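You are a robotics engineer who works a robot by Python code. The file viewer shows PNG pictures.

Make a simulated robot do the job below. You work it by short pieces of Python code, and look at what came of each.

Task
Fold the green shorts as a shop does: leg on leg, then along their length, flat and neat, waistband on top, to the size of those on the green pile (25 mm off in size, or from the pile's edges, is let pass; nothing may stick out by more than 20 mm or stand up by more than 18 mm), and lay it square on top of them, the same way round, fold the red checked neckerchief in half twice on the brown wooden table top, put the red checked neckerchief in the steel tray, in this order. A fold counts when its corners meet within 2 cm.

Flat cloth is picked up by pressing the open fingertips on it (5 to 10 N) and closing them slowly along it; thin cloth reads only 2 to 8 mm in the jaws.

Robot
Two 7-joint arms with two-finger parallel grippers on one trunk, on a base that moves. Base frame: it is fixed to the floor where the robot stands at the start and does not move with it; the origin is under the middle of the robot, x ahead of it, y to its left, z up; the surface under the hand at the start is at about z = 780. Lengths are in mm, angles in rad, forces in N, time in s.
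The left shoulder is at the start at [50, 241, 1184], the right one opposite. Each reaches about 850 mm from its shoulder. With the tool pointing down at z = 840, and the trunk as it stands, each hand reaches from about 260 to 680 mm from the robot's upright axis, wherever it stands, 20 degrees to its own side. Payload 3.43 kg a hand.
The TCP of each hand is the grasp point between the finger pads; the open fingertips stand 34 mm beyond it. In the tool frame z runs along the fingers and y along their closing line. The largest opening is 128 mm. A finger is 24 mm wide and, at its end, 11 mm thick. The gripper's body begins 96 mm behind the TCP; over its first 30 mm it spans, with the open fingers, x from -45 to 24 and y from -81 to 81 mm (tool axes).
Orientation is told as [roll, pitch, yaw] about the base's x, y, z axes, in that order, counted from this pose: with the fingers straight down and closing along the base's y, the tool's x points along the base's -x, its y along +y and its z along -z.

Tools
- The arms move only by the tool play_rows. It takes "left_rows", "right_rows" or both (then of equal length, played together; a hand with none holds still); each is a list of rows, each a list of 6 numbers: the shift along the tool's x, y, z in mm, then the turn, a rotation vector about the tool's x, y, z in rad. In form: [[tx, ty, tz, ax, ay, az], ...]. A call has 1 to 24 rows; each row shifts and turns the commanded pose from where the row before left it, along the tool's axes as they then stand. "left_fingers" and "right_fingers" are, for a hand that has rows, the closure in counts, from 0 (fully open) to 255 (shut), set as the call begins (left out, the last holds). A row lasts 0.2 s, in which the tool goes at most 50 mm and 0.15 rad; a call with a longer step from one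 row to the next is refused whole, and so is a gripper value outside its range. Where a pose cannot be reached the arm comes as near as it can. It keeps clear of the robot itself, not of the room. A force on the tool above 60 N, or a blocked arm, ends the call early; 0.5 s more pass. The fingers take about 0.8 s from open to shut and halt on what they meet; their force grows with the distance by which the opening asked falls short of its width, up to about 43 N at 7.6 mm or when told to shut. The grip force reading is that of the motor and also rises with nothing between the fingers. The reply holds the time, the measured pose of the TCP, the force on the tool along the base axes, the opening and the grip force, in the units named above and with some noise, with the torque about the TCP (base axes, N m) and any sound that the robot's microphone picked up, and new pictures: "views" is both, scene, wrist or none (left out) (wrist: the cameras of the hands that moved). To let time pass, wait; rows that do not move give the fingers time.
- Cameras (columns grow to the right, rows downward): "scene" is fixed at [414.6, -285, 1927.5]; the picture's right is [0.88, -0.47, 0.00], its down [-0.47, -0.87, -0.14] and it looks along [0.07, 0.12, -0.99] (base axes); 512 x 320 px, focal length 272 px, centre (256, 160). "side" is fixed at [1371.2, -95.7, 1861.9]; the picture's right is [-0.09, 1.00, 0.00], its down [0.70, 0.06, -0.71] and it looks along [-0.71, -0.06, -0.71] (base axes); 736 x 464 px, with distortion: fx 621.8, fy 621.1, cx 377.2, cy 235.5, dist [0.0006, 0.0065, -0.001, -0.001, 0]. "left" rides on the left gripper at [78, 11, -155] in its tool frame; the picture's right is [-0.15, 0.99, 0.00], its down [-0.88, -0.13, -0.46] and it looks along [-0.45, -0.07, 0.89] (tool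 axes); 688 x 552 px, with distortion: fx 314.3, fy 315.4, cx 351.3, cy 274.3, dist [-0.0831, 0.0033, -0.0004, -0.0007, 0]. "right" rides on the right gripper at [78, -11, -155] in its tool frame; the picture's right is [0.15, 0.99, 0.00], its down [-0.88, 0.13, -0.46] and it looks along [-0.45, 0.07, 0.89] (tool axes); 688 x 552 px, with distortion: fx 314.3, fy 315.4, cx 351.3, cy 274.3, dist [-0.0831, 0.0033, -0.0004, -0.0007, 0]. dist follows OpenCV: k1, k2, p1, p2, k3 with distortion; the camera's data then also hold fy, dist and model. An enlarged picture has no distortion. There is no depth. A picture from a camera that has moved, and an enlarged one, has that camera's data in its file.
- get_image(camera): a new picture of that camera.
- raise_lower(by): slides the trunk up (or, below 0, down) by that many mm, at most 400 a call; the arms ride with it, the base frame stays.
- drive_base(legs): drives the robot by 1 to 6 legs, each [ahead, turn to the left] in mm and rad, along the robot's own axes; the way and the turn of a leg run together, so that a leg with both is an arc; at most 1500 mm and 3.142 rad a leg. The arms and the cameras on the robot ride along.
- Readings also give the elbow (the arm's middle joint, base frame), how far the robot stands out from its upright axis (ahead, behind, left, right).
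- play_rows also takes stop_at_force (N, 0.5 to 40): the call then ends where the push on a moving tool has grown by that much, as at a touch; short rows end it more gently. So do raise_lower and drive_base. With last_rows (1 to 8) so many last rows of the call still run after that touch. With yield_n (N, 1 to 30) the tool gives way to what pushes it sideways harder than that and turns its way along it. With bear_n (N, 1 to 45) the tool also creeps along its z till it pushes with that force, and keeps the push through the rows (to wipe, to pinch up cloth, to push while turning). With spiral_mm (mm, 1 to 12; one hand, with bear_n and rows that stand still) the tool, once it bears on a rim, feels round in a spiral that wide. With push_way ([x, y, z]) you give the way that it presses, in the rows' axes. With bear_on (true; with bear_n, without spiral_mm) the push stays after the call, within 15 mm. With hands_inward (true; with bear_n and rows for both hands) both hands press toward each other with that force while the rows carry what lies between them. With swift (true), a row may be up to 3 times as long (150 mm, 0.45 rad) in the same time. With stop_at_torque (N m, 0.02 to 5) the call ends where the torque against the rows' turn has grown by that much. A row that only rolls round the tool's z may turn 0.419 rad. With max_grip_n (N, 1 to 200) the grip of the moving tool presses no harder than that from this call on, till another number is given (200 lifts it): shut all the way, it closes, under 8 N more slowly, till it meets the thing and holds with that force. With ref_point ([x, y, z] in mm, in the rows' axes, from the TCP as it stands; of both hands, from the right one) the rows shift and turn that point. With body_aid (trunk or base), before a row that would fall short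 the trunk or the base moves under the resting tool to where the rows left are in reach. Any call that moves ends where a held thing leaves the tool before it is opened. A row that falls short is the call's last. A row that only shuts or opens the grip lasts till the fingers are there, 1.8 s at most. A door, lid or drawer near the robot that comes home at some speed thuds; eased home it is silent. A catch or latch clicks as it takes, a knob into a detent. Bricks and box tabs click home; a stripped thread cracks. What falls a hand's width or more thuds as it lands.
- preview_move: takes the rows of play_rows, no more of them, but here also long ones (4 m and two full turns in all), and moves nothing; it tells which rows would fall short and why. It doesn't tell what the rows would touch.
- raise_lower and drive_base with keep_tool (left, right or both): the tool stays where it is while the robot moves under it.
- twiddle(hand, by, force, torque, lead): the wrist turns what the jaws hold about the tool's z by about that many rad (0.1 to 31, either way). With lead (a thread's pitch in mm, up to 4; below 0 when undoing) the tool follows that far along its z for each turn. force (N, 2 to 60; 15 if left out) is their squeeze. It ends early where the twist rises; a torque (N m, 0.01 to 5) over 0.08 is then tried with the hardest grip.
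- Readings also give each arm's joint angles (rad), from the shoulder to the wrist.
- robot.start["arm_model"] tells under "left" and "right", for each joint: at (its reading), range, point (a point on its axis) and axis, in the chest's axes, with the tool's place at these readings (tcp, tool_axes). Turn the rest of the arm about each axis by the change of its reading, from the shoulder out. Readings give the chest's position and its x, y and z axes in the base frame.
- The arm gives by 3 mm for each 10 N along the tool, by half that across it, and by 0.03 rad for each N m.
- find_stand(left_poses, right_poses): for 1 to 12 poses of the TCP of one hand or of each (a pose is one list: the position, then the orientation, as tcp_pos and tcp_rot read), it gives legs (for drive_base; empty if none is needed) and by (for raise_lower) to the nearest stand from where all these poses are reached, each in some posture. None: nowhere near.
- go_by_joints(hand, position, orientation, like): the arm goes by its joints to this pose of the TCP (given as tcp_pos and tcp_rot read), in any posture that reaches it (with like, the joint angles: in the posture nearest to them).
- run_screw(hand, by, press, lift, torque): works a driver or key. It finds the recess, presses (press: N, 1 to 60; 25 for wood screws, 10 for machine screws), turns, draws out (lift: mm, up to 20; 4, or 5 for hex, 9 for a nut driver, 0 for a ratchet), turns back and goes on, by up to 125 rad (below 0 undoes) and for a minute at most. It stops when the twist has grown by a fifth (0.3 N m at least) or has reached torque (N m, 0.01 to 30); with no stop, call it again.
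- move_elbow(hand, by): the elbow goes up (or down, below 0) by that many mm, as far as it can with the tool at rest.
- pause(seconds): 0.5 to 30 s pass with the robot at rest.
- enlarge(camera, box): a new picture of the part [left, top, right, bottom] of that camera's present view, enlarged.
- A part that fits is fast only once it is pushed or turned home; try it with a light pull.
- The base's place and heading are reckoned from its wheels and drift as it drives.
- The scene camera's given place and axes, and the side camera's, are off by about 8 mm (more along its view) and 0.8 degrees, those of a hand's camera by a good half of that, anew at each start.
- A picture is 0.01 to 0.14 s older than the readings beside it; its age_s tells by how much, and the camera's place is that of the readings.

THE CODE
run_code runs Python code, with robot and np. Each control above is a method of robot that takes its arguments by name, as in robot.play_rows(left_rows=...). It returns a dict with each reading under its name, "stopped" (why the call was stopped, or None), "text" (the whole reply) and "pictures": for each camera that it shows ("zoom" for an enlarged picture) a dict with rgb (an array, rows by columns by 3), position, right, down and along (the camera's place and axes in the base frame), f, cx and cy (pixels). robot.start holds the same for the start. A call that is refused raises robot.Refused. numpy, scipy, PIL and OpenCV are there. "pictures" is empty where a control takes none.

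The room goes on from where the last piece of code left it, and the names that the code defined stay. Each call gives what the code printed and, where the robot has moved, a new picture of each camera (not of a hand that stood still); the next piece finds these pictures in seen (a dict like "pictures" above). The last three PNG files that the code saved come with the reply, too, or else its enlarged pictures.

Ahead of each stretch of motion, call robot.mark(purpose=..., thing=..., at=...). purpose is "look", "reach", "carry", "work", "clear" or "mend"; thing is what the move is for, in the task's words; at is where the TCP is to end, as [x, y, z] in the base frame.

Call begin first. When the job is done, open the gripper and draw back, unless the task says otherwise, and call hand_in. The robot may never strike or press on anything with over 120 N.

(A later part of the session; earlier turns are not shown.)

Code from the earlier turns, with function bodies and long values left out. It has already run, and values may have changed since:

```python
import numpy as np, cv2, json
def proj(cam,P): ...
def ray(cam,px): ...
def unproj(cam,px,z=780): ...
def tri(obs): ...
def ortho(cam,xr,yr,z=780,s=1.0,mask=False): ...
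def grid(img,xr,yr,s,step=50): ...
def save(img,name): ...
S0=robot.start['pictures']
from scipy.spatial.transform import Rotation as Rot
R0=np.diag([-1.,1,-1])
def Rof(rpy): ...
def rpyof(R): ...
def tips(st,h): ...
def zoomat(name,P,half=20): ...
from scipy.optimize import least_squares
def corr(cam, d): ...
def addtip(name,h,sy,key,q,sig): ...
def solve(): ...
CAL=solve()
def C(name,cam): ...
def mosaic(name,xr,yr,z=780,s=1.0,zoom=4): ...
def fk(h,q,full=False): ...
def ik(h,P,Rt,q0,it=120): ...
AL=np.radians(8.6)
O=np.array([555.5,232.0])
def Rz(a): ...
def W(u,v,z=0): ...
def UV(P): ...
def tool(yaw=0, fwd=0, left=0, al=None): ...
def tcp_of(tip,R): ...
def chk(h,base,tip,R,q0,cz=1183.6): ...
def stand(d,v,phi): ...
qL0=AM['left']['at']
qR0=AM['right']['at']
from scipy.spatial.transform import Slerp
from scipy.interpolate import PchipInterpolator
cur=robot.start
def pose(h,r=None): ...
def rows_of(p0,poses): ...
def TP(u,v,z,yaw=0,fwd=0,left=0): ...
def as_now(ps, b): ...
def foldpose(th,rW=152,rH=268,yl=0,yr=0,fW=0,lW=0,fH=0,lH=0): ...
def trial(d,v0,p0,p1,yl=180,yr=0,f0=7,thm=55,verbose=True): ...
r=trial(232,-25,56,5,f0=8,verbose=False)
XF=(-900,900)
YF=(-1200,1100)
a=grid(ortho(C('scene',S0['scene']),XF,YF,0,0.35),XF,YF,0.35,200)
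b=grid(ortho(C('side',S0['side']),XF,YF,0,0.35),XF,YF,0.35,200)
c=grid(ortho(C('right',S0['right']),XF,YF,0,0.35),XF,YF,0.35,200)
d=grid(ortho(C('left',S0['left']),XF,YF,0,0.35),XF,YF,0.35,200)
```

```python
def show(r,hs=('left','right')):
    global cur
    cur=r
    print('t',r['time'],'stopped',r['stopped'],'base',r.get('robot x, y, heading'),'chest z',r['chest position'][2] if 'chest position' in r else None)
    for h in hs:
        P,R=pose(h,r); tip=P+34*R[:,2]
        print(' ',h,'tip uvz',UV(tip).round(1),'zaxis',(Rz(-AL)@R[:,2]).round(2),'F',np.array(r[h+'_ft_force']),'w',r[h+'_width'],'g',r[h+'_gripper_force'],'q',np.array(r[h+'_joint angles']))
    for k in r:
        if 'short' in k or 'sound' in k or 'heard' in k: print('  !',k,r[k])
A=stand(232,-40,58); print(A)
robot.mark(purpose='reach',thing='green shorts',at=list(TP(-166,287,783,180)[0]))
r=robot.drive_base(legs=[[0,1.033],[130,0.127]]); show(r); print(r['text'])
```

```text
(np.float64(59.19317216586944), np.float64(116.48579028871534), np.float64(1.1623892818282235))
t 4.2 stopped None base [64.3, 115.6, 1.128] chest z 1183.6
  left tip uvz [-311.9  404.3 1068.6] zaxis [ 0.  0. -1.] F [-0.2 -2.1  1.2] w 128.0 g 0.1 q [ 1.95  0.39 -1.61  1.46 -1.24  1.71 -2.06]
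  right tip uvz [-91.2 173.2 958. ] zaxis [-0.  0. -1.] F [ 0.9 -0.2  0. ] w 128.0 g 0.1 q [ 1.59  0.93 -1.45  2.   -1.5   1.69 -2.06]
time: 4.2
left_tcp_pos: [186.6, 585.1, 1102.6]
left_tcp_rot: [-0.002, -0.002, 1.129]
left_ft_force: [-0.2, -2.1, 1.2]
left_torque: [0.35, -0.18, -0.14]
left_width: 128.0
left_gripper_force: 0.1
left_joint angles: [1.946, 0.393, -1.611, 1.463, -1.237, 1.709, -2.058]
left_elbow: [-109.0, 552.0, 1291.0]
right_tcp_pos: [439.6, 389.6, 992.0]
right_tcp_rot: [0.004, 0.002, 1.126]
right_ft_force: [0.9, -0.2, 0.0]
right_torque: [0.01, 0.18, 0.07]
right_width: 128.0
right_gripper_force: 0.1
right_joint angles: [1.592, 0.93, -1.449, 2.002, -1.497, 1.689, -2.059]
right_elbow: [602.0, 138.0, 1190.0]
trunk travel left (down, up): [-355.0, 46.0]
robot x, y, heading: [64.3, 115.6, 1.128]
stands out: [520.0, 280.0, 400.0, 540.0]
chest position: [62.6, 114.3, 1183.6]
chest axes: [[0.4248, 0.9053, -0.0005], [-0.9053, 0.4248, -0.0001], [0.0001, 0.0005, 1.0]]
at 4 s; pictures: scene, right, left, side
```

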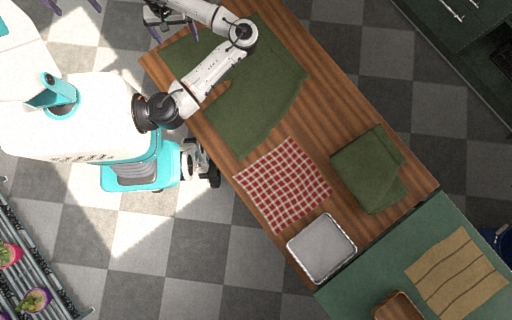

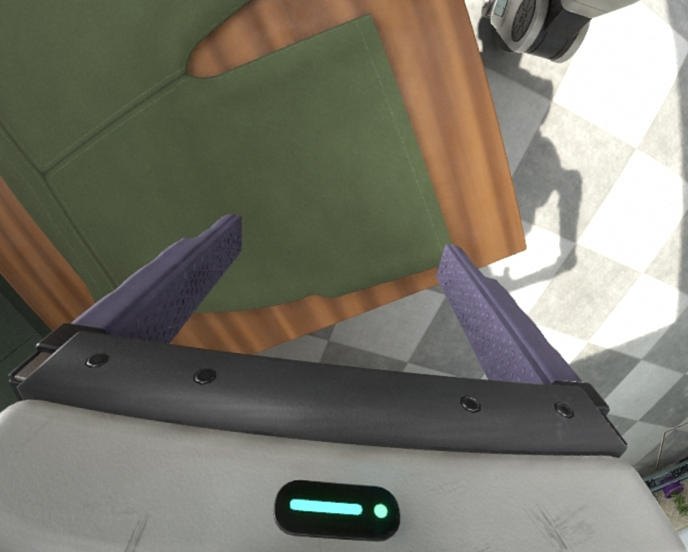

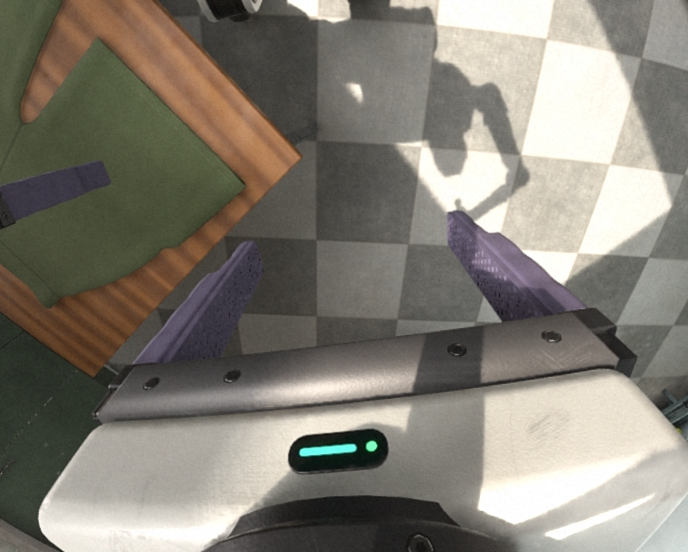

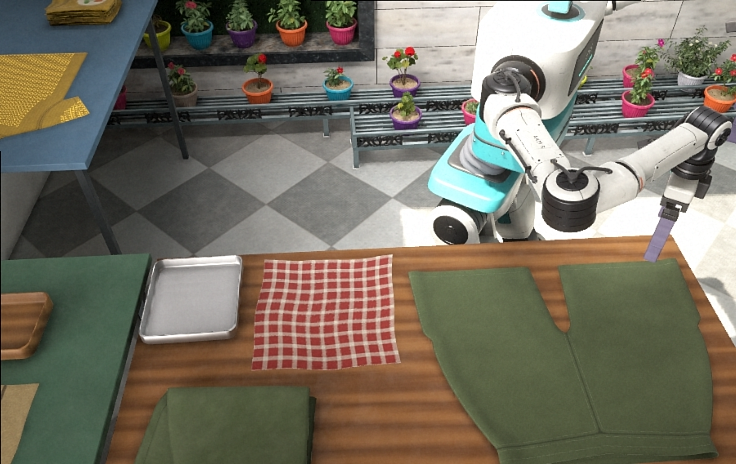

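```python
known={'crotch':(555.5,232,782),'junc':(782,267.1,783.5),'Lin':(364.1,237,782),'Lout':(321.6,517.6,783),'tcorner':(232.5,525,779),'notchL':(513,515.5,783),'waistL':(815,473,783)}
def patches(cams,pts,half=20,s=4):
    rows=[]
    for name,cam in cams:
        row=[]
        for k,P in pts.items():
            u=proj(C(name,cam),np.array(P,float)); h,w=cam['rgb'].shape[:2]
            if 0<u[0]<w and 0<u[1]<h:
                hw,hh=w/10,h/10
                l=int(np.clip(u[0]-hw,0,w-2*hw-1)); t=int(np.clip(u[1]-hh,0,h-2*hh-1))
                z=C(name,robot.enlarge(camera=name,box=[l,t,int(l+2*hw),int(t+2*hh)])['pictures']['zoom'])
                im=ortho(z,(P[0]-half,P[0]+half),(P[1]-half,P[1]+half),P[2],s)[:2*half*s,:2*half*s].copy()
                cv2.drawMarker(im,(half*s,half*s),(0,255,255),cv2.MARKER_CROSS,9,1)
            else: im=np.zeros((2*half*s,2*half*s,3),np.uint8)
            cv2.putText(im,k+' '+name,(2,12),0,0.4,(255,255,255),1); row.append(im)
        rows.append(np.hstack(row))
    return np.vstack(rows)
save(patches([(n,seen[n]) for n in ('left','right','scene','side')],known),'chk.png')
```

```text
at 4 s; pictures: chk.png
```

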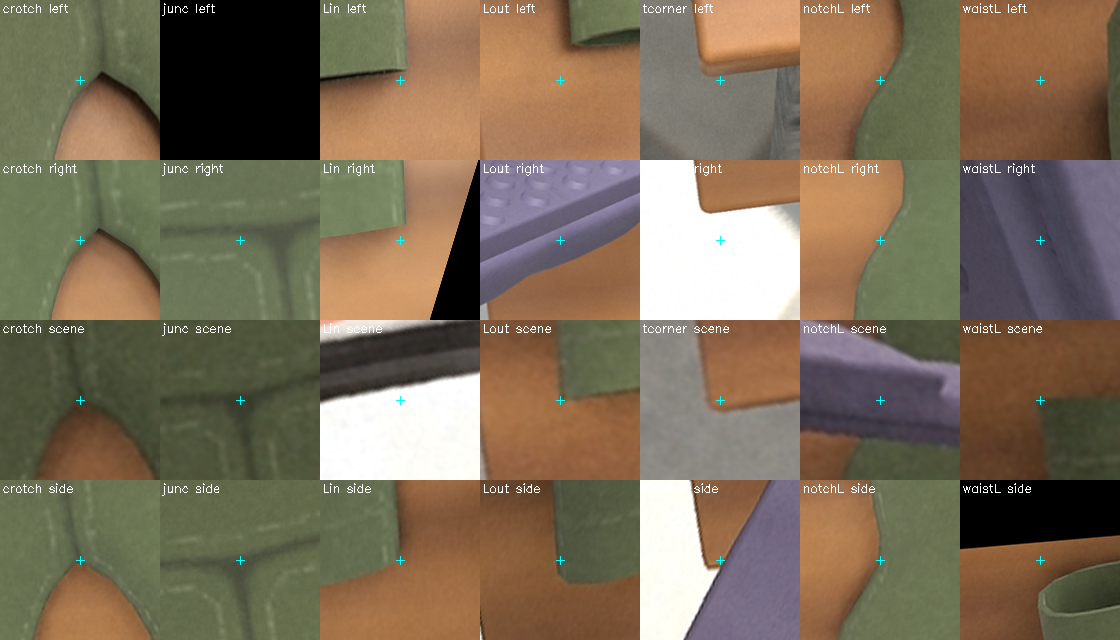

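```python
G=np.zeros(3)
def w2o(P): return Rz(G[2])@np.array(P,float)+np.r_[G[:2],0]
def o2w(P): return Rz(-G[2])@(np.array(P,float)-np.r_[G[:2],0])
def Ww(u,v,z=0): return np.r_[O,0]+Rz(AL)@np.array([u,v,z],float)
def UVw(P): return Rz(-AL)@(np.array(P,float)-np.r_[O,0])
def W(u,v,z=0): return w2o(Ww(u,v,z))
def UV(P): return UVw(o2w(P))
def tool(yaw=0,fwd=0,left=0):
    return Rz(AL+G[2])@Rot.from_euler('x',np.radians(left)).as_matrix()@Rot.from_euler('y',-np.radians(fwd)).as_matrix()@Rz(np.radians(yaw))@R0
def stand(d,v,phi): p=W(-276-d,v); return (p[0],p[1],AL+G[2]+np.radians(phi))
def where():
    x,y,hd=cur['robot x, y, heading']; q=UV([x,y,0]); return np.array([-276-q[0],q[1],np.degrees(hd-AL-G[2])])
def C(name,cam):
    c=corr(cam,CAL[name])
    if name in('left','right'):
        c['position']=o2w(c['position'])
        for k in('right','down','along'): c[k]=Rz(-G[2])@c[k]
    return c
def T(name,cam):
    # the camera in table coordinates (u,v,z)
    c=C(name,cam); c['position']=UVw(c['position'])
    for k in('right','down','along'): c[k]=Rz(-AL)@c[k]
    return c
def refit(pairs):
    # pairs: (true world xy, where the hand cameras put it with the present G)
    global G
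    Pw=np.array([p for p,_ in pairs],float); Po=np.array([w2o([q[0],q[1],0])[:2] for _,q in pairs])
    f=lambda g:((Pw@Rz(g[2])[:2,:2].T+g[:2])-Po).ravel()
    s=least_squares(f,G); G=s.x; print('G',G[:2],np.degrees(G[2]).round(2),'res',s.fun.round(1))
off={'crotch':(2.5,-5),'junc':(2,-9.5),'Lin':(3.3,-1.5),'Lout':(9,-3),'tcorner':(9.5,0),'notchL':(9,-5.5)}
refit([(known[k][:2],np.array(known[k][:2])+off[k]) for k in off])
print(where())
def spline(p0,wps,n=None,step=40,rot=0.125,ease=True):
    # smooth path from p0 through the poses wps; gives n poses
    ps=[p0]+list(wps); P=np.array([p for p,_ in ps]); Rs=Rot.from_matrix(np.array([R for _,R in ps]))
    ang=(Rs[:-1].inv()*Rs[1:]).magnitude()
    seg=np.maximum(np.maximum(np.linalg.norm(np.diff(P,axis=0),axis=1)/step,ang/rot),1e-3)
    t=np.r_[0,np.cumsum(seg)]
    if n is None: return int(np.ceil(t[-1]*(1.2 if ease else 1.0)))
    s=np.arange(1,n+1)/n
    if ease: s=0.65*s+0.35*(3*s*s-2*s**3)
    s=np.clip(s*t[-1],0,t[-1])
    return list(zip(PchipInterpolator(t,P)(s),Slerp(t,Rs)(s).as_matrix()))
def plan(L=None,R=None,n=None,step=40,rot=0.125,ease=True):
    d={h:w for h,w in(('left',L),('right',R)) if w is not None}
    if n is None: n=max(spline(pose(h),w,None,step,rot,ease) for h,w in d.items())
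    n=max(n,1)
    return {h+'_rows':rows_of(pose(h),spline(pose(h),w,n,step,rot,ease)) for h,w in d.items()}
def pv(kw):
    n=len(next(iter(kw.values())))
    mx=max(np.linalg.norm(np.array(v)[:,:3],axis=1).max() for v in kw.values()); mr=max(np.linalg.norm(np.array(v)[:,3:],axis=1).max() for v in kw.values())
    t=robot.preview_move(**kw)['text']; print('preview',n,'rows',round(mx,1),round(mr,3),t); return t.startswith('every')
def fing(w): return int(round(np.clip(255*(1-w/128),0,255)))
kw=plan(L=[TP(-215,330,960,125),TP(-166,287,825,180)],R=[TP(110,172,930,25,8),TP(272,170,825,0,8)]); pv(kw)
kw2={k:v+rows_of(p,[q]) for (k,v),p,q in zip(kw.items(),(TP(-166,287,825,180),TP(272,170,825,0,8)),(TP(-166,287,780,180),TP(272,170,780,0,7)))}; pv(kw2)
```

```text
G [-1.39  4.86] -1.1 res [ 0.5 -0.9  1.6 -0.7 -0.2 -0.7 -0.5  1.6 -0.8  0.3 -0.6  0.4]
[228.37 -45.11  57.13]
preview 21 rows 21.2 0.12 every row is in reach
preview 22 rows 45.0 0.12 right hand would fall short: row 22 (row 22: joint 4 at its end (1 is at the shoulder); short by 4.0 mm and 0.0 rad; the last pose is in reach with the trunk moved by -50.0 mm; with body_aid the robot looks for a place from which the rows are in reach)
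at 4 s; pictures: scene, side
```

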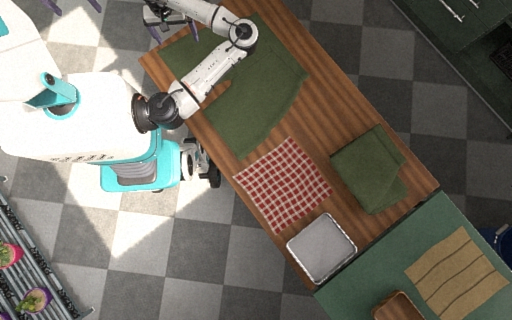

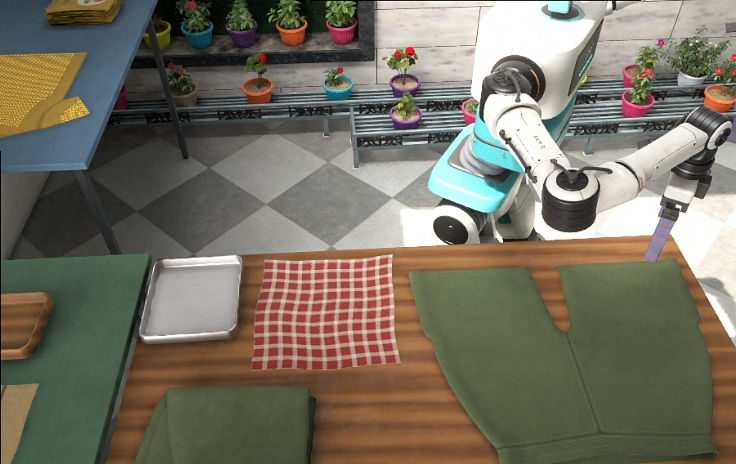

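```python
pL,pR=TP(-166,287,820,180),TP(269,170,820,0,10.5)
kw=plan(L=[TP(-215,330,960,125),pL],R=[TP(110,172,930,25,8),pR])
kw2={k:v+rows_of(p,[q]) for (k,v),p,q in zip(kw.items(),(pL,pR),(TP(-166,287,777,180),TP(269,170,777,0,10.5)))}
if pv(kw2):
    robot.mark(purpose='reach',thing='green shorts',at=list(TP(-166,287,783,180)[0]))
    r=robot.play_rows(**kw,left_fingers=fing(40),right_fingers=fing(40)); show(r)
```

```text
preview 22 rows 43.0 0.12 every row is in reach
t 8.8 stopped None base [64.6, 116.1, 1.128] chest z 1183.7
  left tip uvz [-165.6  286.8  820.5] zaxis [ 0.  0. -1.] F [-2.2 -1.6  2.3] w 40.0 g 0.0 q [ 1.61 -0.23 -1.99  1.04 -1.32  1.23  0.22]
  right tip uvz [269.3 170.4 819.8] zaxis [ 0.18  0.   -0.98] F [ 0.  -0.1  0. ] w 40.2 g 0.0 q [ 1.35  0.77 -1.47  0.65 -1.76  1.3  -2.23]
at 9 s; pictures: scene, right, left, side
```

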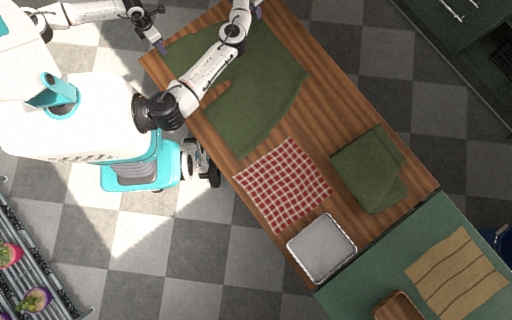

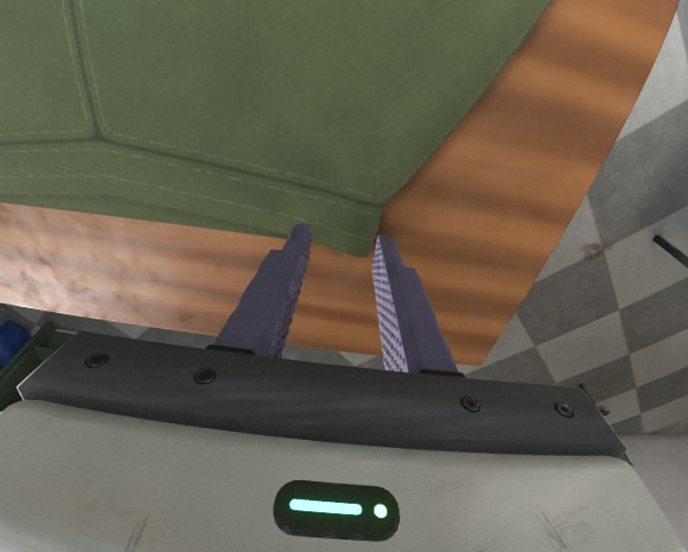

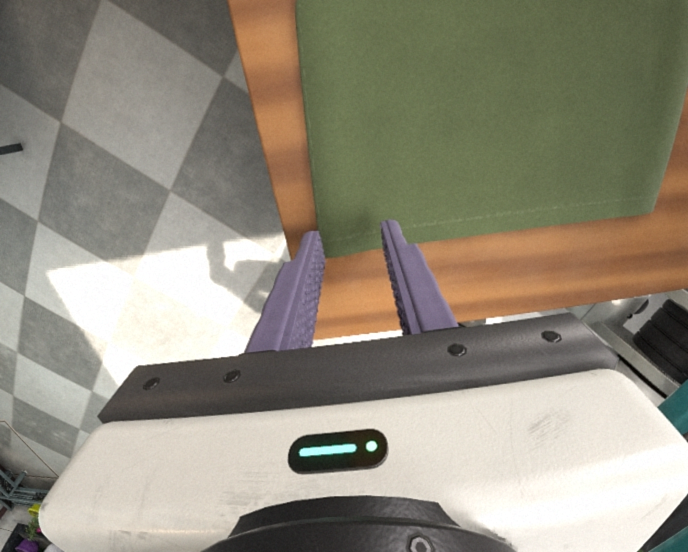

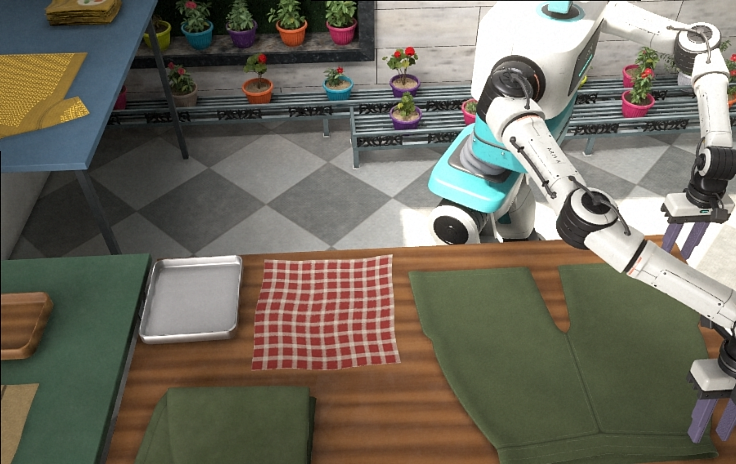

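```python
def tmap(name,ur,vr,z=783,s=2.0,step=20,cam=None,zoom=False):
    cam=cam or robot.get_image(camera=name)['pictures'][name]
    c=T(name,cam); im=ortho(c,ur,vr,z,s)
    if zoom:
        h,w=cam['rgb'].shape[:2]
        Cn=proj(c,np.array([[x,y,z] for x in ur for y in vr]))
        l,t=np.maximum(Cn.min(0),0); r,b=np.minimum(Cn.max(0),[w,h]); tw,th=w/zoom,h/zoom
        nx=1+max(0,int(np.ceil((r-l-tw)/(tw*0.92)))); ny=1+max(0,int(np.ceil((b-t-th)/(th*0.92))))
        for cx in np.linspace(l,max(l,r-tw),nx):
            for cy in np.linspace(t,max(t,b-th),ny):
                x0=int(min(cx,w-tw)); y0=int(min(cy,h-th))
                zc=T(name,robot.enlarge(camera=name,box=[x0,y0,int(x0+tw),int(y0+th)])['pictures']['zoom'])
                i2,m=ortho(zc,ur,vr,z,s,mask=True); im[m]=i2[m]
    return grid(im,ur,vr,s,step)
def foot(im,ur,vr,s,u,v,yaw,w):
    a=np.radians(yaw); M=np.array([[np.cos(a),-np.sin(a)],[np.sin(a),np.cos(a)]])
    for sg in(-1,1):
        q=np.array([[-12,sg*w/2],[12,sg*w/2],[12,sg*(w/2+11)],[-12,sg*(w/2+11)]])@M.T+[u,v]
        cv2.polylines(im,[np.stack([(vr[1]-q[:,1])*s,(ur[1]-q[:,0])*s],1).astype(np.int32)],True,(255,0,0),1)
    return im
a=foot(tmap('left',(-230,-80),(200,360),784,4,zoom=2),(-230,-80),(200,360),4,-166,287,0,40)
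b=foot(tmap('right',(180,330),(90,250),784,4,zoom=2),(180,330),(90,250),4,269,170,0,40)
save(np.hstack([a,b]),'foot.png')
```

```text
at 9 s; pictures: foot.png
```

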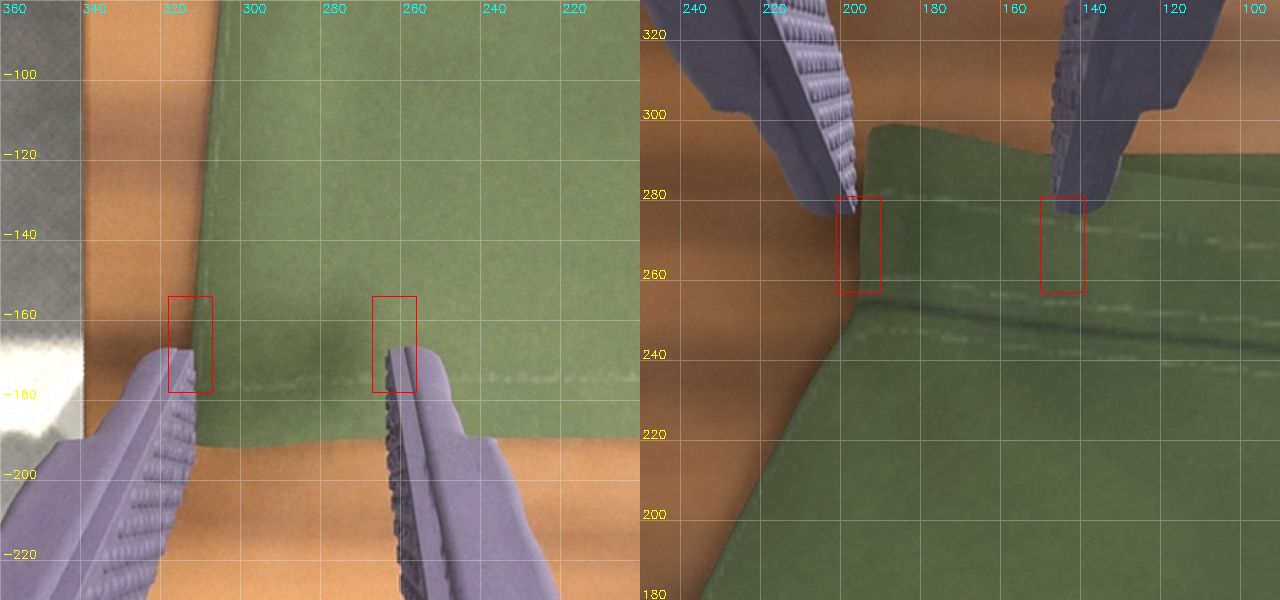

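```python
kw=plan(L=[TP(-166,284,788,180)],R=[TP(269,167,790,0,10.5)],n=3)
r=robot.play_rows(**kw); show(r)
Z6=[[0,0,0,0,0,0]]
r=robot.play_rows(left_rows=Z6*5,right_rows=Z6*5,bear_n=7); show(r); print(r['text'])
```

```text
t 9.8 stopped None base [64.6, 116.1, 1.128] chest z 1183.7
  left tip uvz [-166.6  284.1  787.3] zaxis [-0.01 -0.   -1.  ] F [-2.6 -2.   3.4] w 40.0 g 0.1 q [ 1.54 -0.25 -2.02  0.99 -1.34  1.19  0.2 ]
  right tip uvz [269.  166.8 790.7] zaxis [ 0.19 -0.   -0.98] F [ 1.9 -0.8  0.2] w 40.2 g 0.1 q [ 1.3   0.75 -1.48  0.62 -1.76  1.24 -2.23]
t 10.9 stopped None base [64.6, 116.1, 1.128] chest z 1183.8
  left tip uvz [-167.2  284.2  784.4] zaxis [-0. -0. -1.] F [-2.6 -1.7  3.7] w 40.0 g 0.0 q [ 1.53 -0.25 -2.02  0.99 -1.35  1.19  0.21]
  right tip uvz [270.1 167.  785. ] zaxis [ 0.19 -0.   -0.98] F [ 1.  -0.7  5. ] w 40.2 g 0.1 q [ 1.29  0.73 -1.48  0.58 -1.76  1.22 -2.24]
time: 10.9
left_tcp_pos: [355.7, 486.2, 818.4]
left_tcp_rot: [0.002, -0.004, -3.011]
left_ft_force: [-2.6, -1.7, 3.7]
left_mean force: [-2.71, -1.72, 3.81]
left_torque: [0.53, -0.66, -0.22]
left_width: 40.0
left_gripper_force: 0.0
left_joint angles: [1.532, -0.253, -2.023, 0.991, -1.346, 1.185, 0.206]
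left_elbow: [77.0, 489.0, 1164.0]
right_tcp_pos: [798.1, 426.1, 818.4]
right_tcp_rot: [0.0, -0.19, 0.126]
right_ft_force: [1.0, -0.7, 5.0]
right_mean force: [1.26, -0.72, 2.49]
right_torque: [-0.19, 0.49, 0.34]
right_width: 40.2
right_gripper_force: 0.1
right_joint angles: [1.288, 0.73, -1.475, 0.585, -1.761, 1.223, -2.243]
right_elbow: [576.0, 189.0, 1118.0]
left joints allow a turn about the tool's z of: [3.142, -2.793]
right joints allow a turn about the tool's z of: [5.236, -0.698]
trunk travel left (down, up): [-355.0, 46.0]
robot x, y, heading: [64.6, 116.1, 1.128]
stands out: [650.0, 280.0, 300.0, 570.0]
chest position: [62.1, 114.1, 1183.8]
chest axes: [[0.4247, 0.9053, 0.0006], [-0.9053, 0.4247, -0.0005], [-0.0007, -0.0003, 1.0]]
at 11 s; pictures: scene, right, left, side
```

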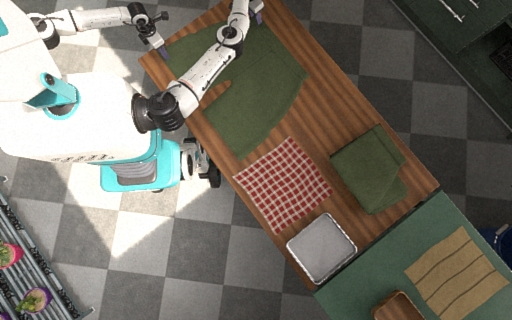

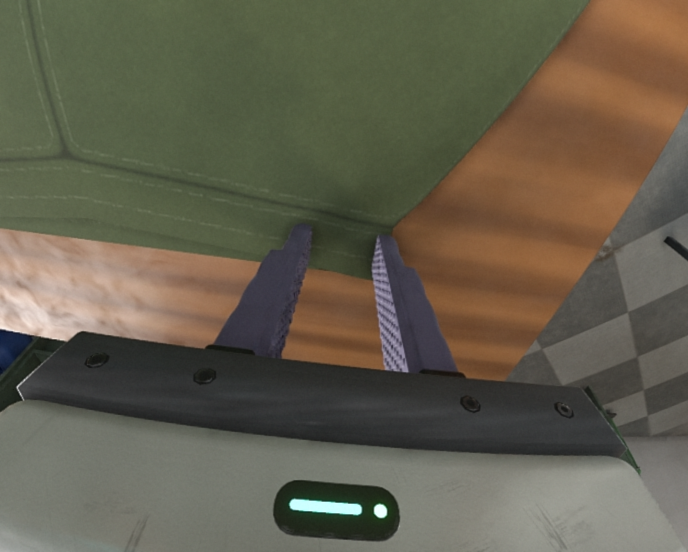

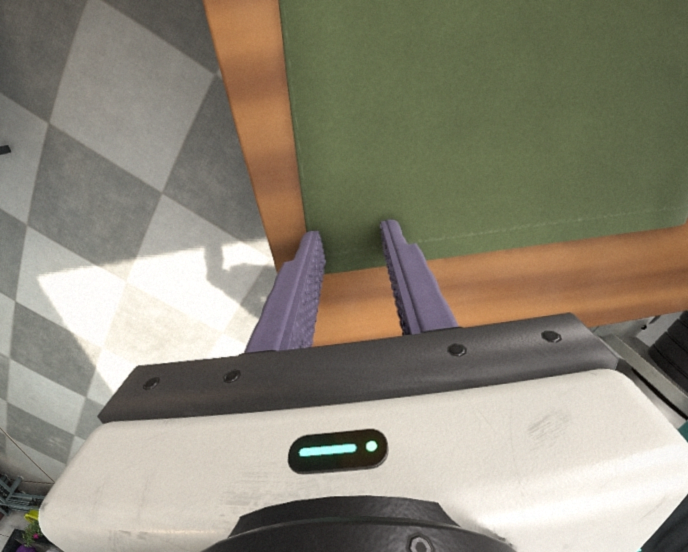

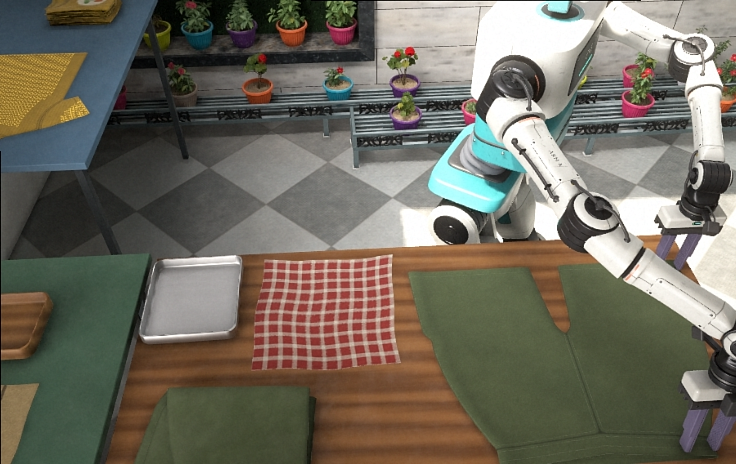

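```python
robot.mark(purpose='work',thing='green shorts',at=list(TP(-166,267,782,180)[0]))
r=robot.play_rows(left_rows=Z6*6,right_rows=Z6*6,bear_n=9.5); show(r); print(r['left_mean force'],r['right_mean force'])
```

```text
t 12.3 stopped None base [64.6, 116.1, 1.128] chest z 1183.8
  left tip uvz [-166.7  284.4  782.1] zaxis [-0. -0. -1.] F [-3.2 -1.5  8.9] w 39.8 g 0.1 q [ 1.52 -0.26 -2.02  0.98 -1.35  1.18  0.2 ]
  right tip uvz [270.4 166.9 784.7] zaxis [ 0.19 -0.   -0.98] F [-0.8 -1.8  9.1] w 40.2 g 0.6 q [ 1.29  0.72 -1.47  0.57 -1.76  1.22 -2.25]
[-3.13, -1.66, 6.8] [-0.49, -1.84, 8.5]
at 12 s; pictures: scene, side
```

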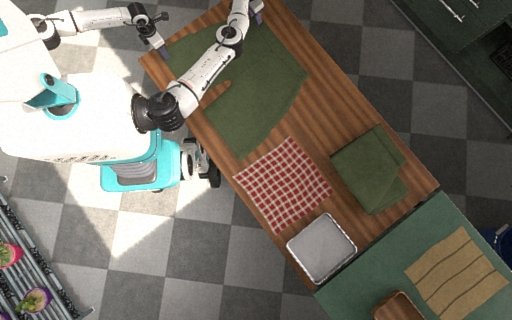

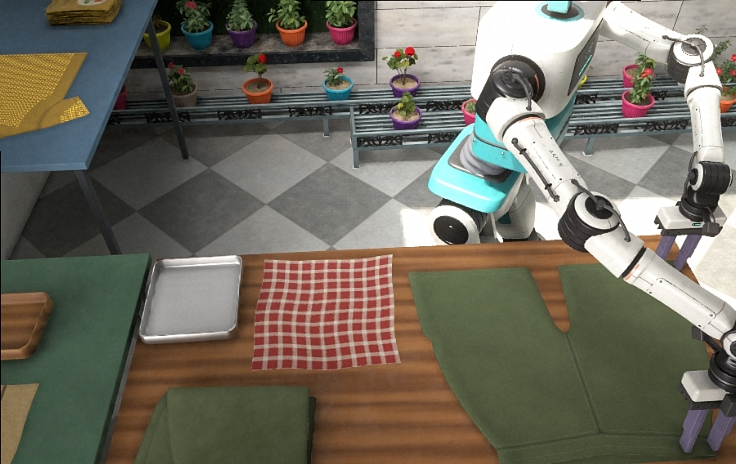

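```python
def zoomtips(hs=('left','right'),box=(230,130,470,322),name='tips.png'):
    ims=[robot.enlarge(camera=h,box=list(box))['pictures']['zoom']['rgb'] for h in hs]
    save(np.hstack(ims),name)
for w,sh in[(31,4.5),(22,4.5)]:
    r=robot.play_rows(left_rows=[[0,sh,0,0,0,0]],right_rows=[[0,-sh,0,0,0,0]],left_fingers=fing(w),right_fingers=fing(w),bear_n=9); show(r)
zoomtips()
```

```text
t 13.1 stopped None base [64.6, 116.1, 1.128] chest z 1183.7
  left tip uvz [-166.5  280.4  782.1] zaxis [ 0. -0. -1.] F [-3.2 -0.2  8. ] w 29.8 g 0.0 q [ 1.53 -0.26 -2.02  0.99 -1.35  1.18  0.22]
  right tip uvz [270.4 163.9 784.7] zaxis [ 0.18 -0.01 -0.98] F [-1.  -0.8  7.4] w 30.6 g 1.2 q [ 1.29  0.73 -1.47  0.57 -1.76  1.23 -2.25]
t 14.0 stopped None base [64.6, 116.1, 1.128] chest z 1183.8
  left tip uvz [-166.5  274.7  782. ] zaxis [ 0. -0. -1.] F [-2.4 -0.4  9.8] w 20.0 g 0.7 q [ 1.53 -0.26 -2.03  1.01 -1.35  1.17  0.24]
  right tip uvz [270.1 160.2 784.7] zaxis [ 0.19 -0.   -0.98] F [0.6 2.7 9.1] w 20.6 g 1.2 q [ 1.28  0.76 -1.48  0.62 -1.76  1.22 -2.23]
at 14 s; pictures: scene, right, left, side, tips.png
```

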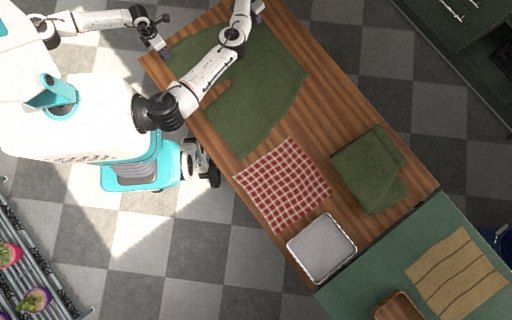

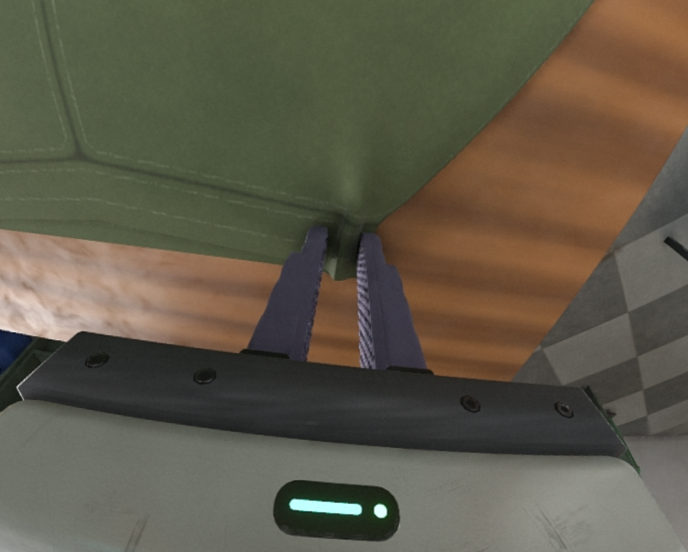

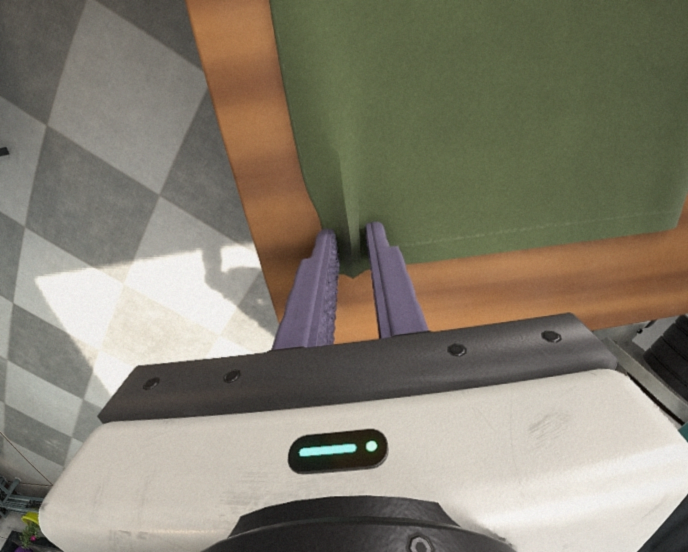

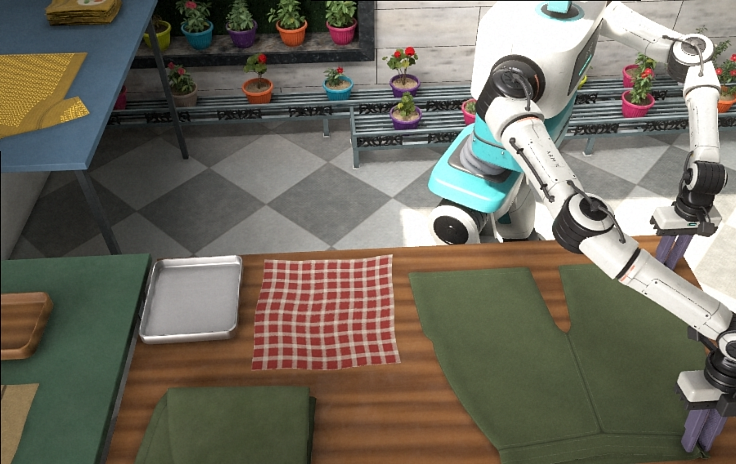

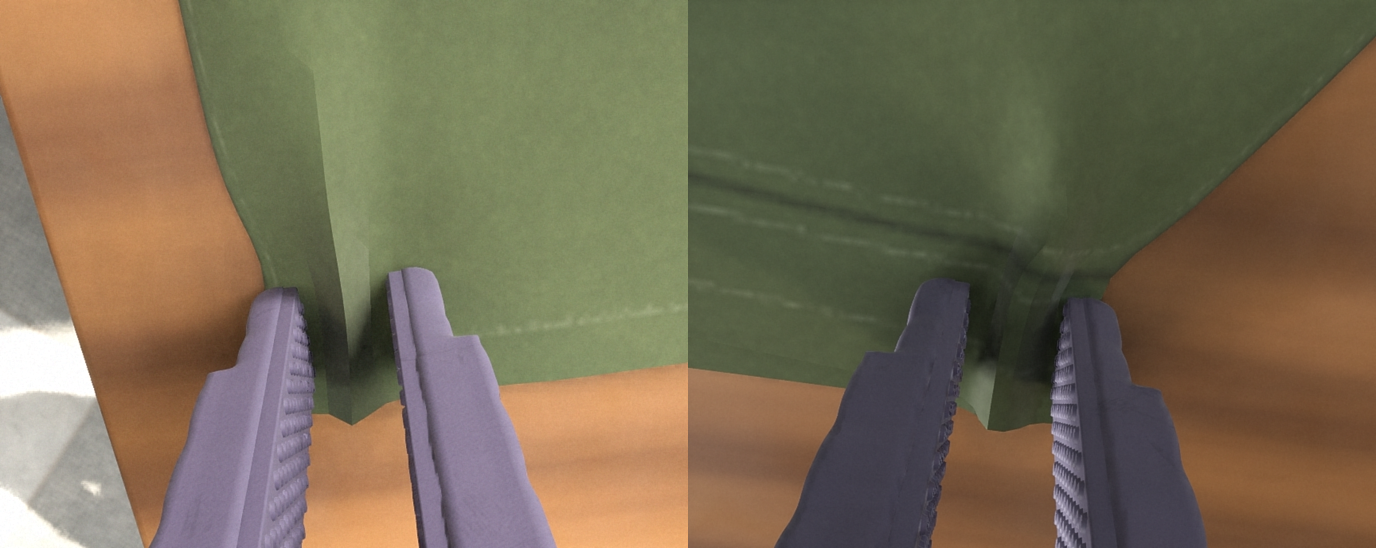

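```python
r=robot.play_rows(left_rows=[[0,3.5,0,0,0,0]],right_rows=[[0,-3.5,0,0,0,0]],left_fingers=fing(14),right_fingers=fing(14),bear_n=9); show(r)
r=robot.play_rows(left_rows=[[0,3.5,0,0,0,0]]+Z6*2,right_rows=[[0,-3.5,0,0,0,0]]+Z6*2,left_fingers=255,right_fingers=255,bear_n=8); show(r)
zoomtips()
```

```text
t 14.7 stopped None base [64.6, 116.1, 1.128] chest z 1183.8
  left tip uvz [-166.6  273.1  782.1] zaxis [ 0.  0. -1.] F [-1.5  2.   9.8] w 12.4 g 0.1 q [ 1.53 -0.27 -2.03  1.01 -1.36  1.17  0.25]
  right tip uvz [270.2 157.4 784.7] zaxis [ 0.18 -0.   -0.98] F [-1.5  3.2  9.7] w 13.4 g 3.6 q [ 1.28  0.77 -1.47  0.63 -1.76  1.22 -2.24]
t 15.5 stopped None base [64.5, 116.1, 1.128] chest z 1183.7
  left tip uvz [-166.4  269.1  782.1] zaxis [-0. -0. -1.] F [-2.1  0.8  8.8] w 6.8 g 17.7 q [ 1.53 -0.27 -2.03  1.01 -1.35  1.18  0.24]
  right tip uvz [269.2 153.  785. ] zaxis [ 0.18 -0.   -0.98] F [-1.2  2.1  9.1] w 6.0 g 13.7 q [ 1.28  0.79 -1.47  0.68 -1.76  1.22 -2.22]
at 16 s; pictures: scene, right, left, side, tips.png
```

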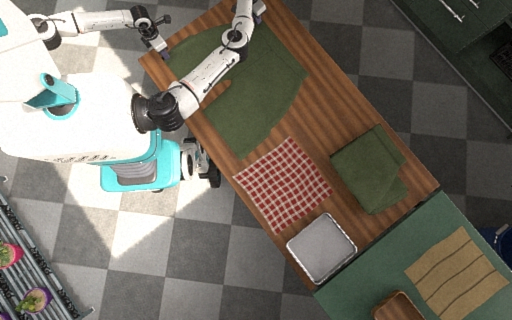

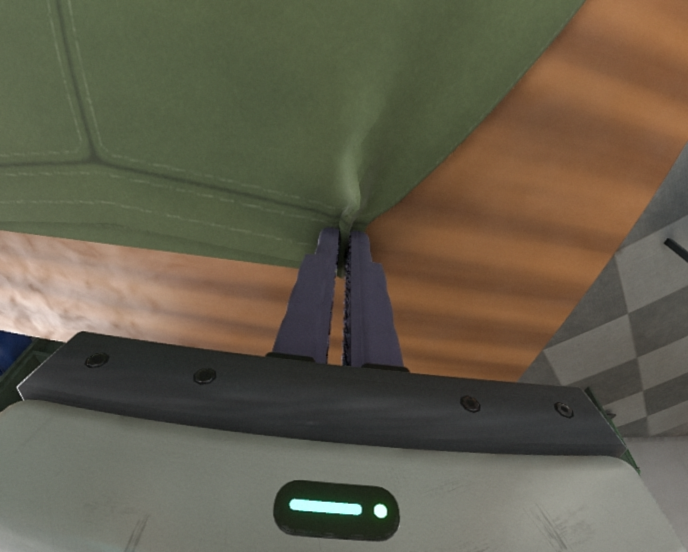

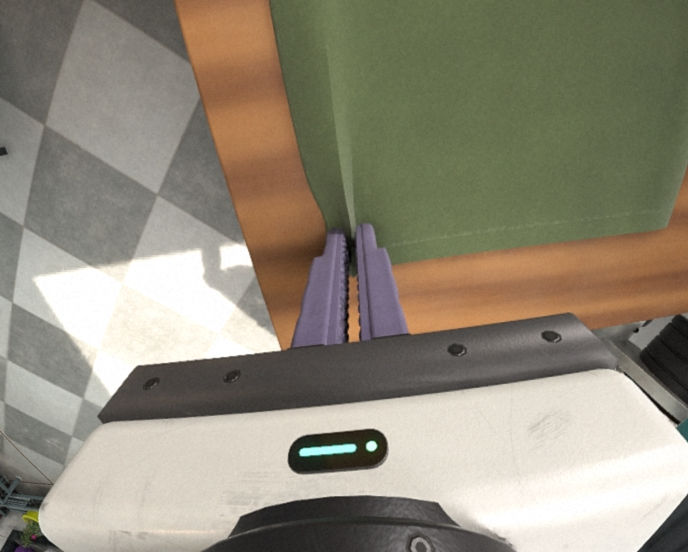

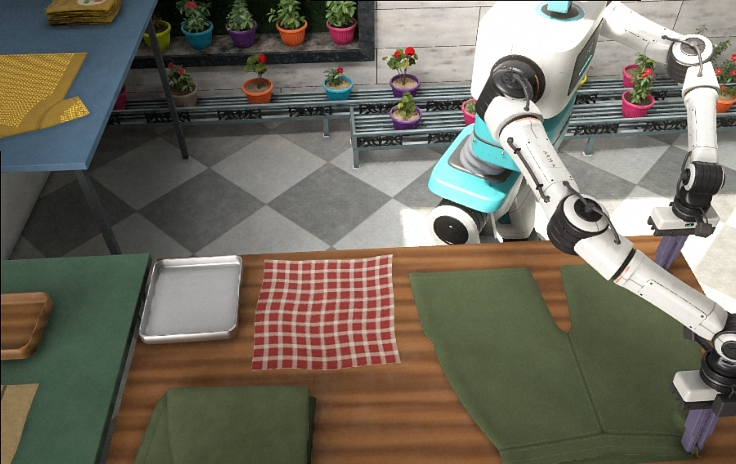

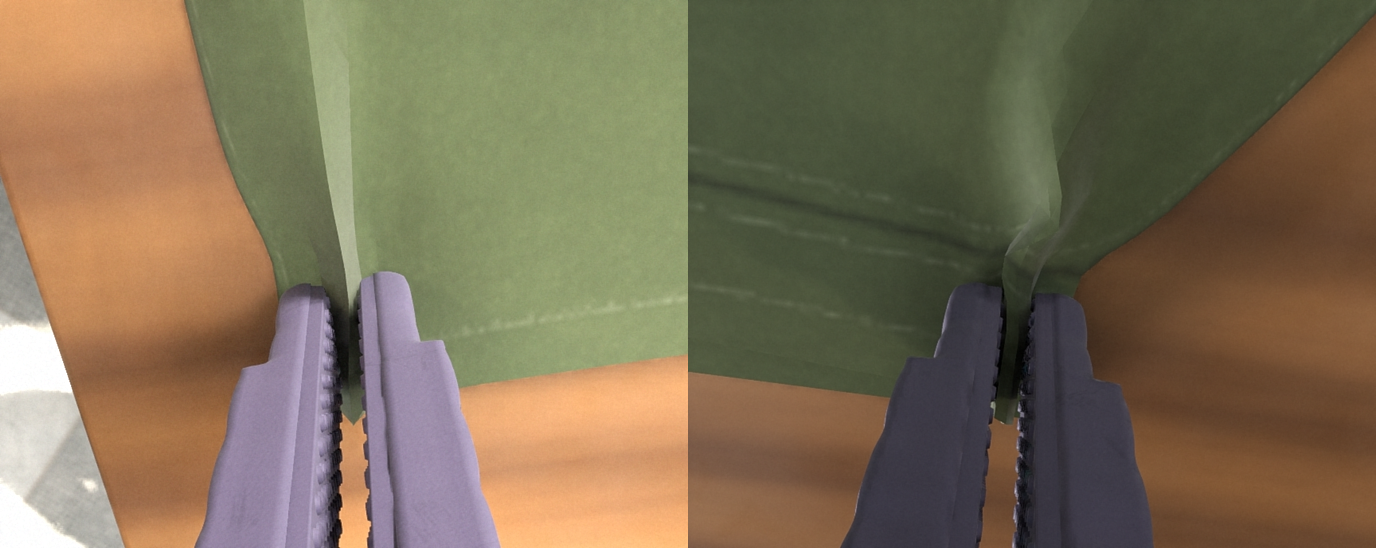

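```python
def fp(th,fW=0,lW=0,fH=0,lH=0,rW=150,rH=266,k=0.95):
    t=np.radians(th)
    return TP(-166,rH*np.cos(t),783+rH*np.sin(t)*k,180,fH,lH),TP(269,rW*np.cos(t),785+rW*np.sin(t)*k,0,fW,lW)
d_,v_,ph_=where(); print(d_,v_,ph_)
a=[fp(12,12,2,0,-4),fp(32,24,8,0,-14),fp(57,38,18,0,-27)]
B=stand(d_,v_,10);M=stand(d_,v_,33)
rest=[(M,a[-1]),(B,a[-1]),(B,fp(100,36,15,0,-15)),(B,fp(140,33,20,0,-22)),(B,fp(176,30,20,0,-27,140,256)),(B,fp(177,30,20,0,-39,200,316))]
L=[p[0] for p in a]+[as_now(p[0],b) for b,p in rest]; Rr=[p[1] for p in a]+[as_now(p[1],b) for b,p in rest]
ok=pv(dict(left_rows=rows_of(pose('left'),L),right_rows=rows_of(pose('right'),Rr)))
kw=plan(L=[p[0] for p in a],R=[p[1] for p in a],step=28)
if pv(kw) and ok:
    robot.mark(purpose='work',thing='green shorts',at=list(fp(176,30,20,0,-27,140,256)[0][0]))
    r=robot.play_rows(**kw); show(r)
```

```text
228.10864806363918 -44.63608462677452 57.13173592871191
preview 9 rows 318.3 0.421 left hand would fall short: row 9 (row 9: the arm would meet the robot's body; short by 7.0 mm and 0.035 rad; the last pose is in reach with the trunk moved by -50.0 mm; with body_aid the robot looks for a place from which the rows are in reach)
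preview 11 rows 26.3 0.071 every row is in reach
at 16 s; pictures: scene, side
```

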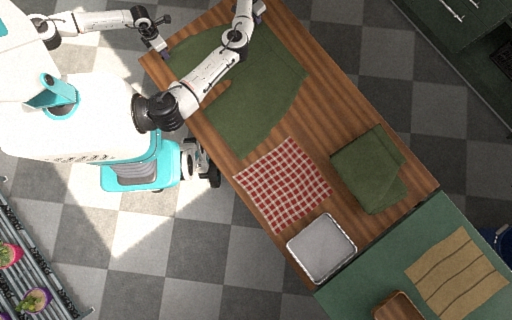

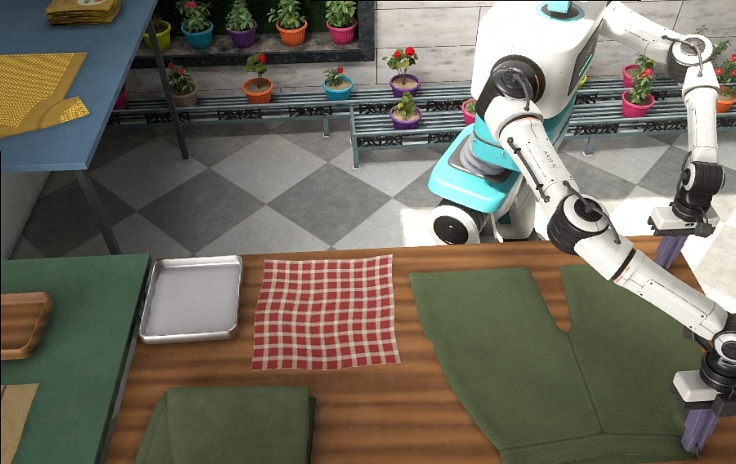

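```python
robot.mark(purpose='work',thing='green shorts',at=list(fp(176,30,20,0,-27,140,256)[0][0]))
r=robot.play_rows(**kw); show(r)
```

```text
t 18.8 stopped None base [64.6, 116.1, 1.128] chest z 1183.7
  left tip uvz [-165.6  143.9  991.3] zaxis [-0.01 -0.45 -0.89] F [ 0.5 -2.4  0.6] w 4.4 g 43.3 q [ 1.72 -0.18 -1.61  1.12 -0.96  1.44  0.27]
  right tip uvz [269.6  80.7 900.2] zaxis [ 0.62  0.22 -0.75] F [-1.1 -0.3 -2.9] w 4.6 g 43.0 q [ 1.26  1.48 -1.49  1.78 -2.34  0.99 -1.45]
at 19 s; pictures: scene, right, left, side
```

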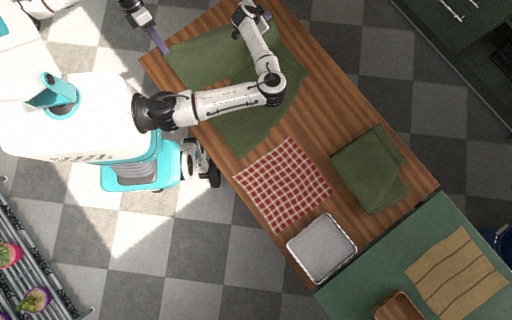

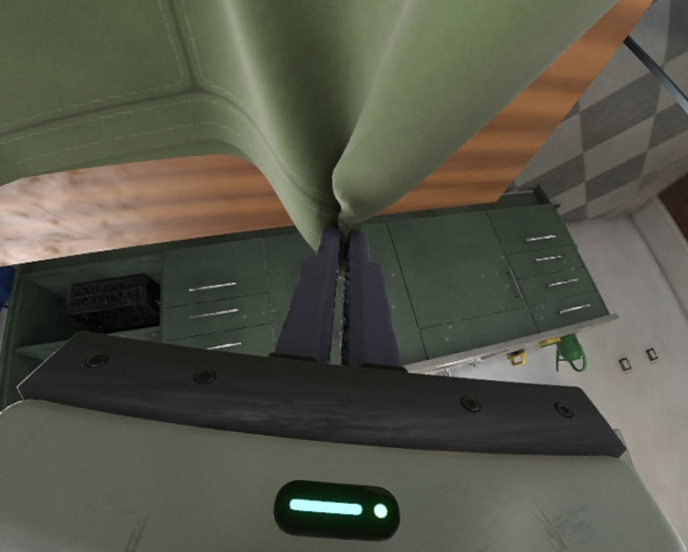

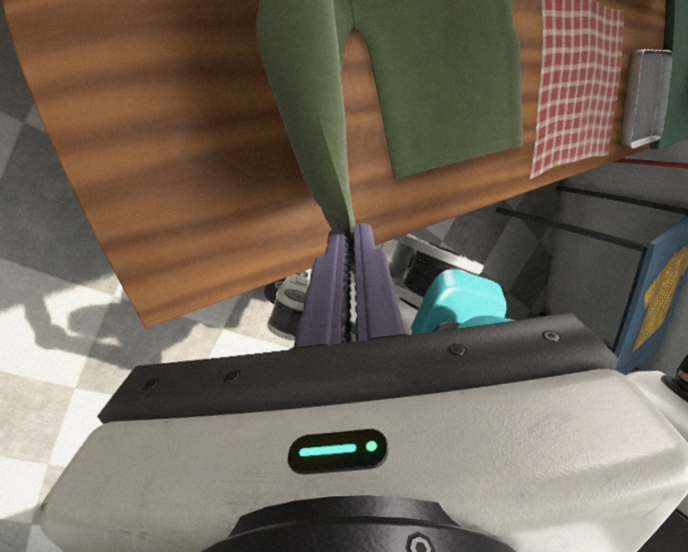

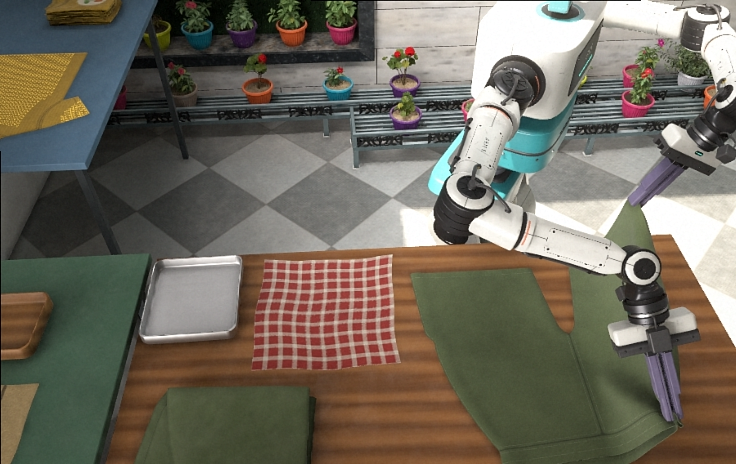

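```python
r=robot.drive_base(legs=[[0,-np.radians(48)]],keep_tool='both'); show(r); print(where()); print(r['text'][:200])
```

```text
t 27.0 stopped None base [64.1, 115.3, 0.31] chest z 1184.2
  left tip uvz [-169.2  149.2  991.5] zaxis [ 0.   -0.45 -0.89] F [ 2.  -3.1 -0.1] w 4.4 g 43.5 q [ 1.87  1.05 -1.75  2.1  -1.09  1.21  0.81]
  right tip uvz [266.9  93.3 899.8] zaxis [ 0.62  0.23 -0.75] F [ 0.2 -0.9 -3.1] w 4.4 g 43.0 q [ 1.4  -0.12 -1.46  0.46 -2.1   0.82 -2.15]
[228.61 -45.38  10.26]
time: 27.0
left_tcp_pos: [368.9, 367.1, 1021.8]
left_tcp_rot: [0.468, 0.002, -2.991]
left_ft_force: [2.0, -3.1, -0.1]
left_torque: [0.6, -0.1, 0.01]
left_width: 4.4
left_gripper_force: 43.5
left_joint
at 27 s; pictures: scene, right, left, side
```

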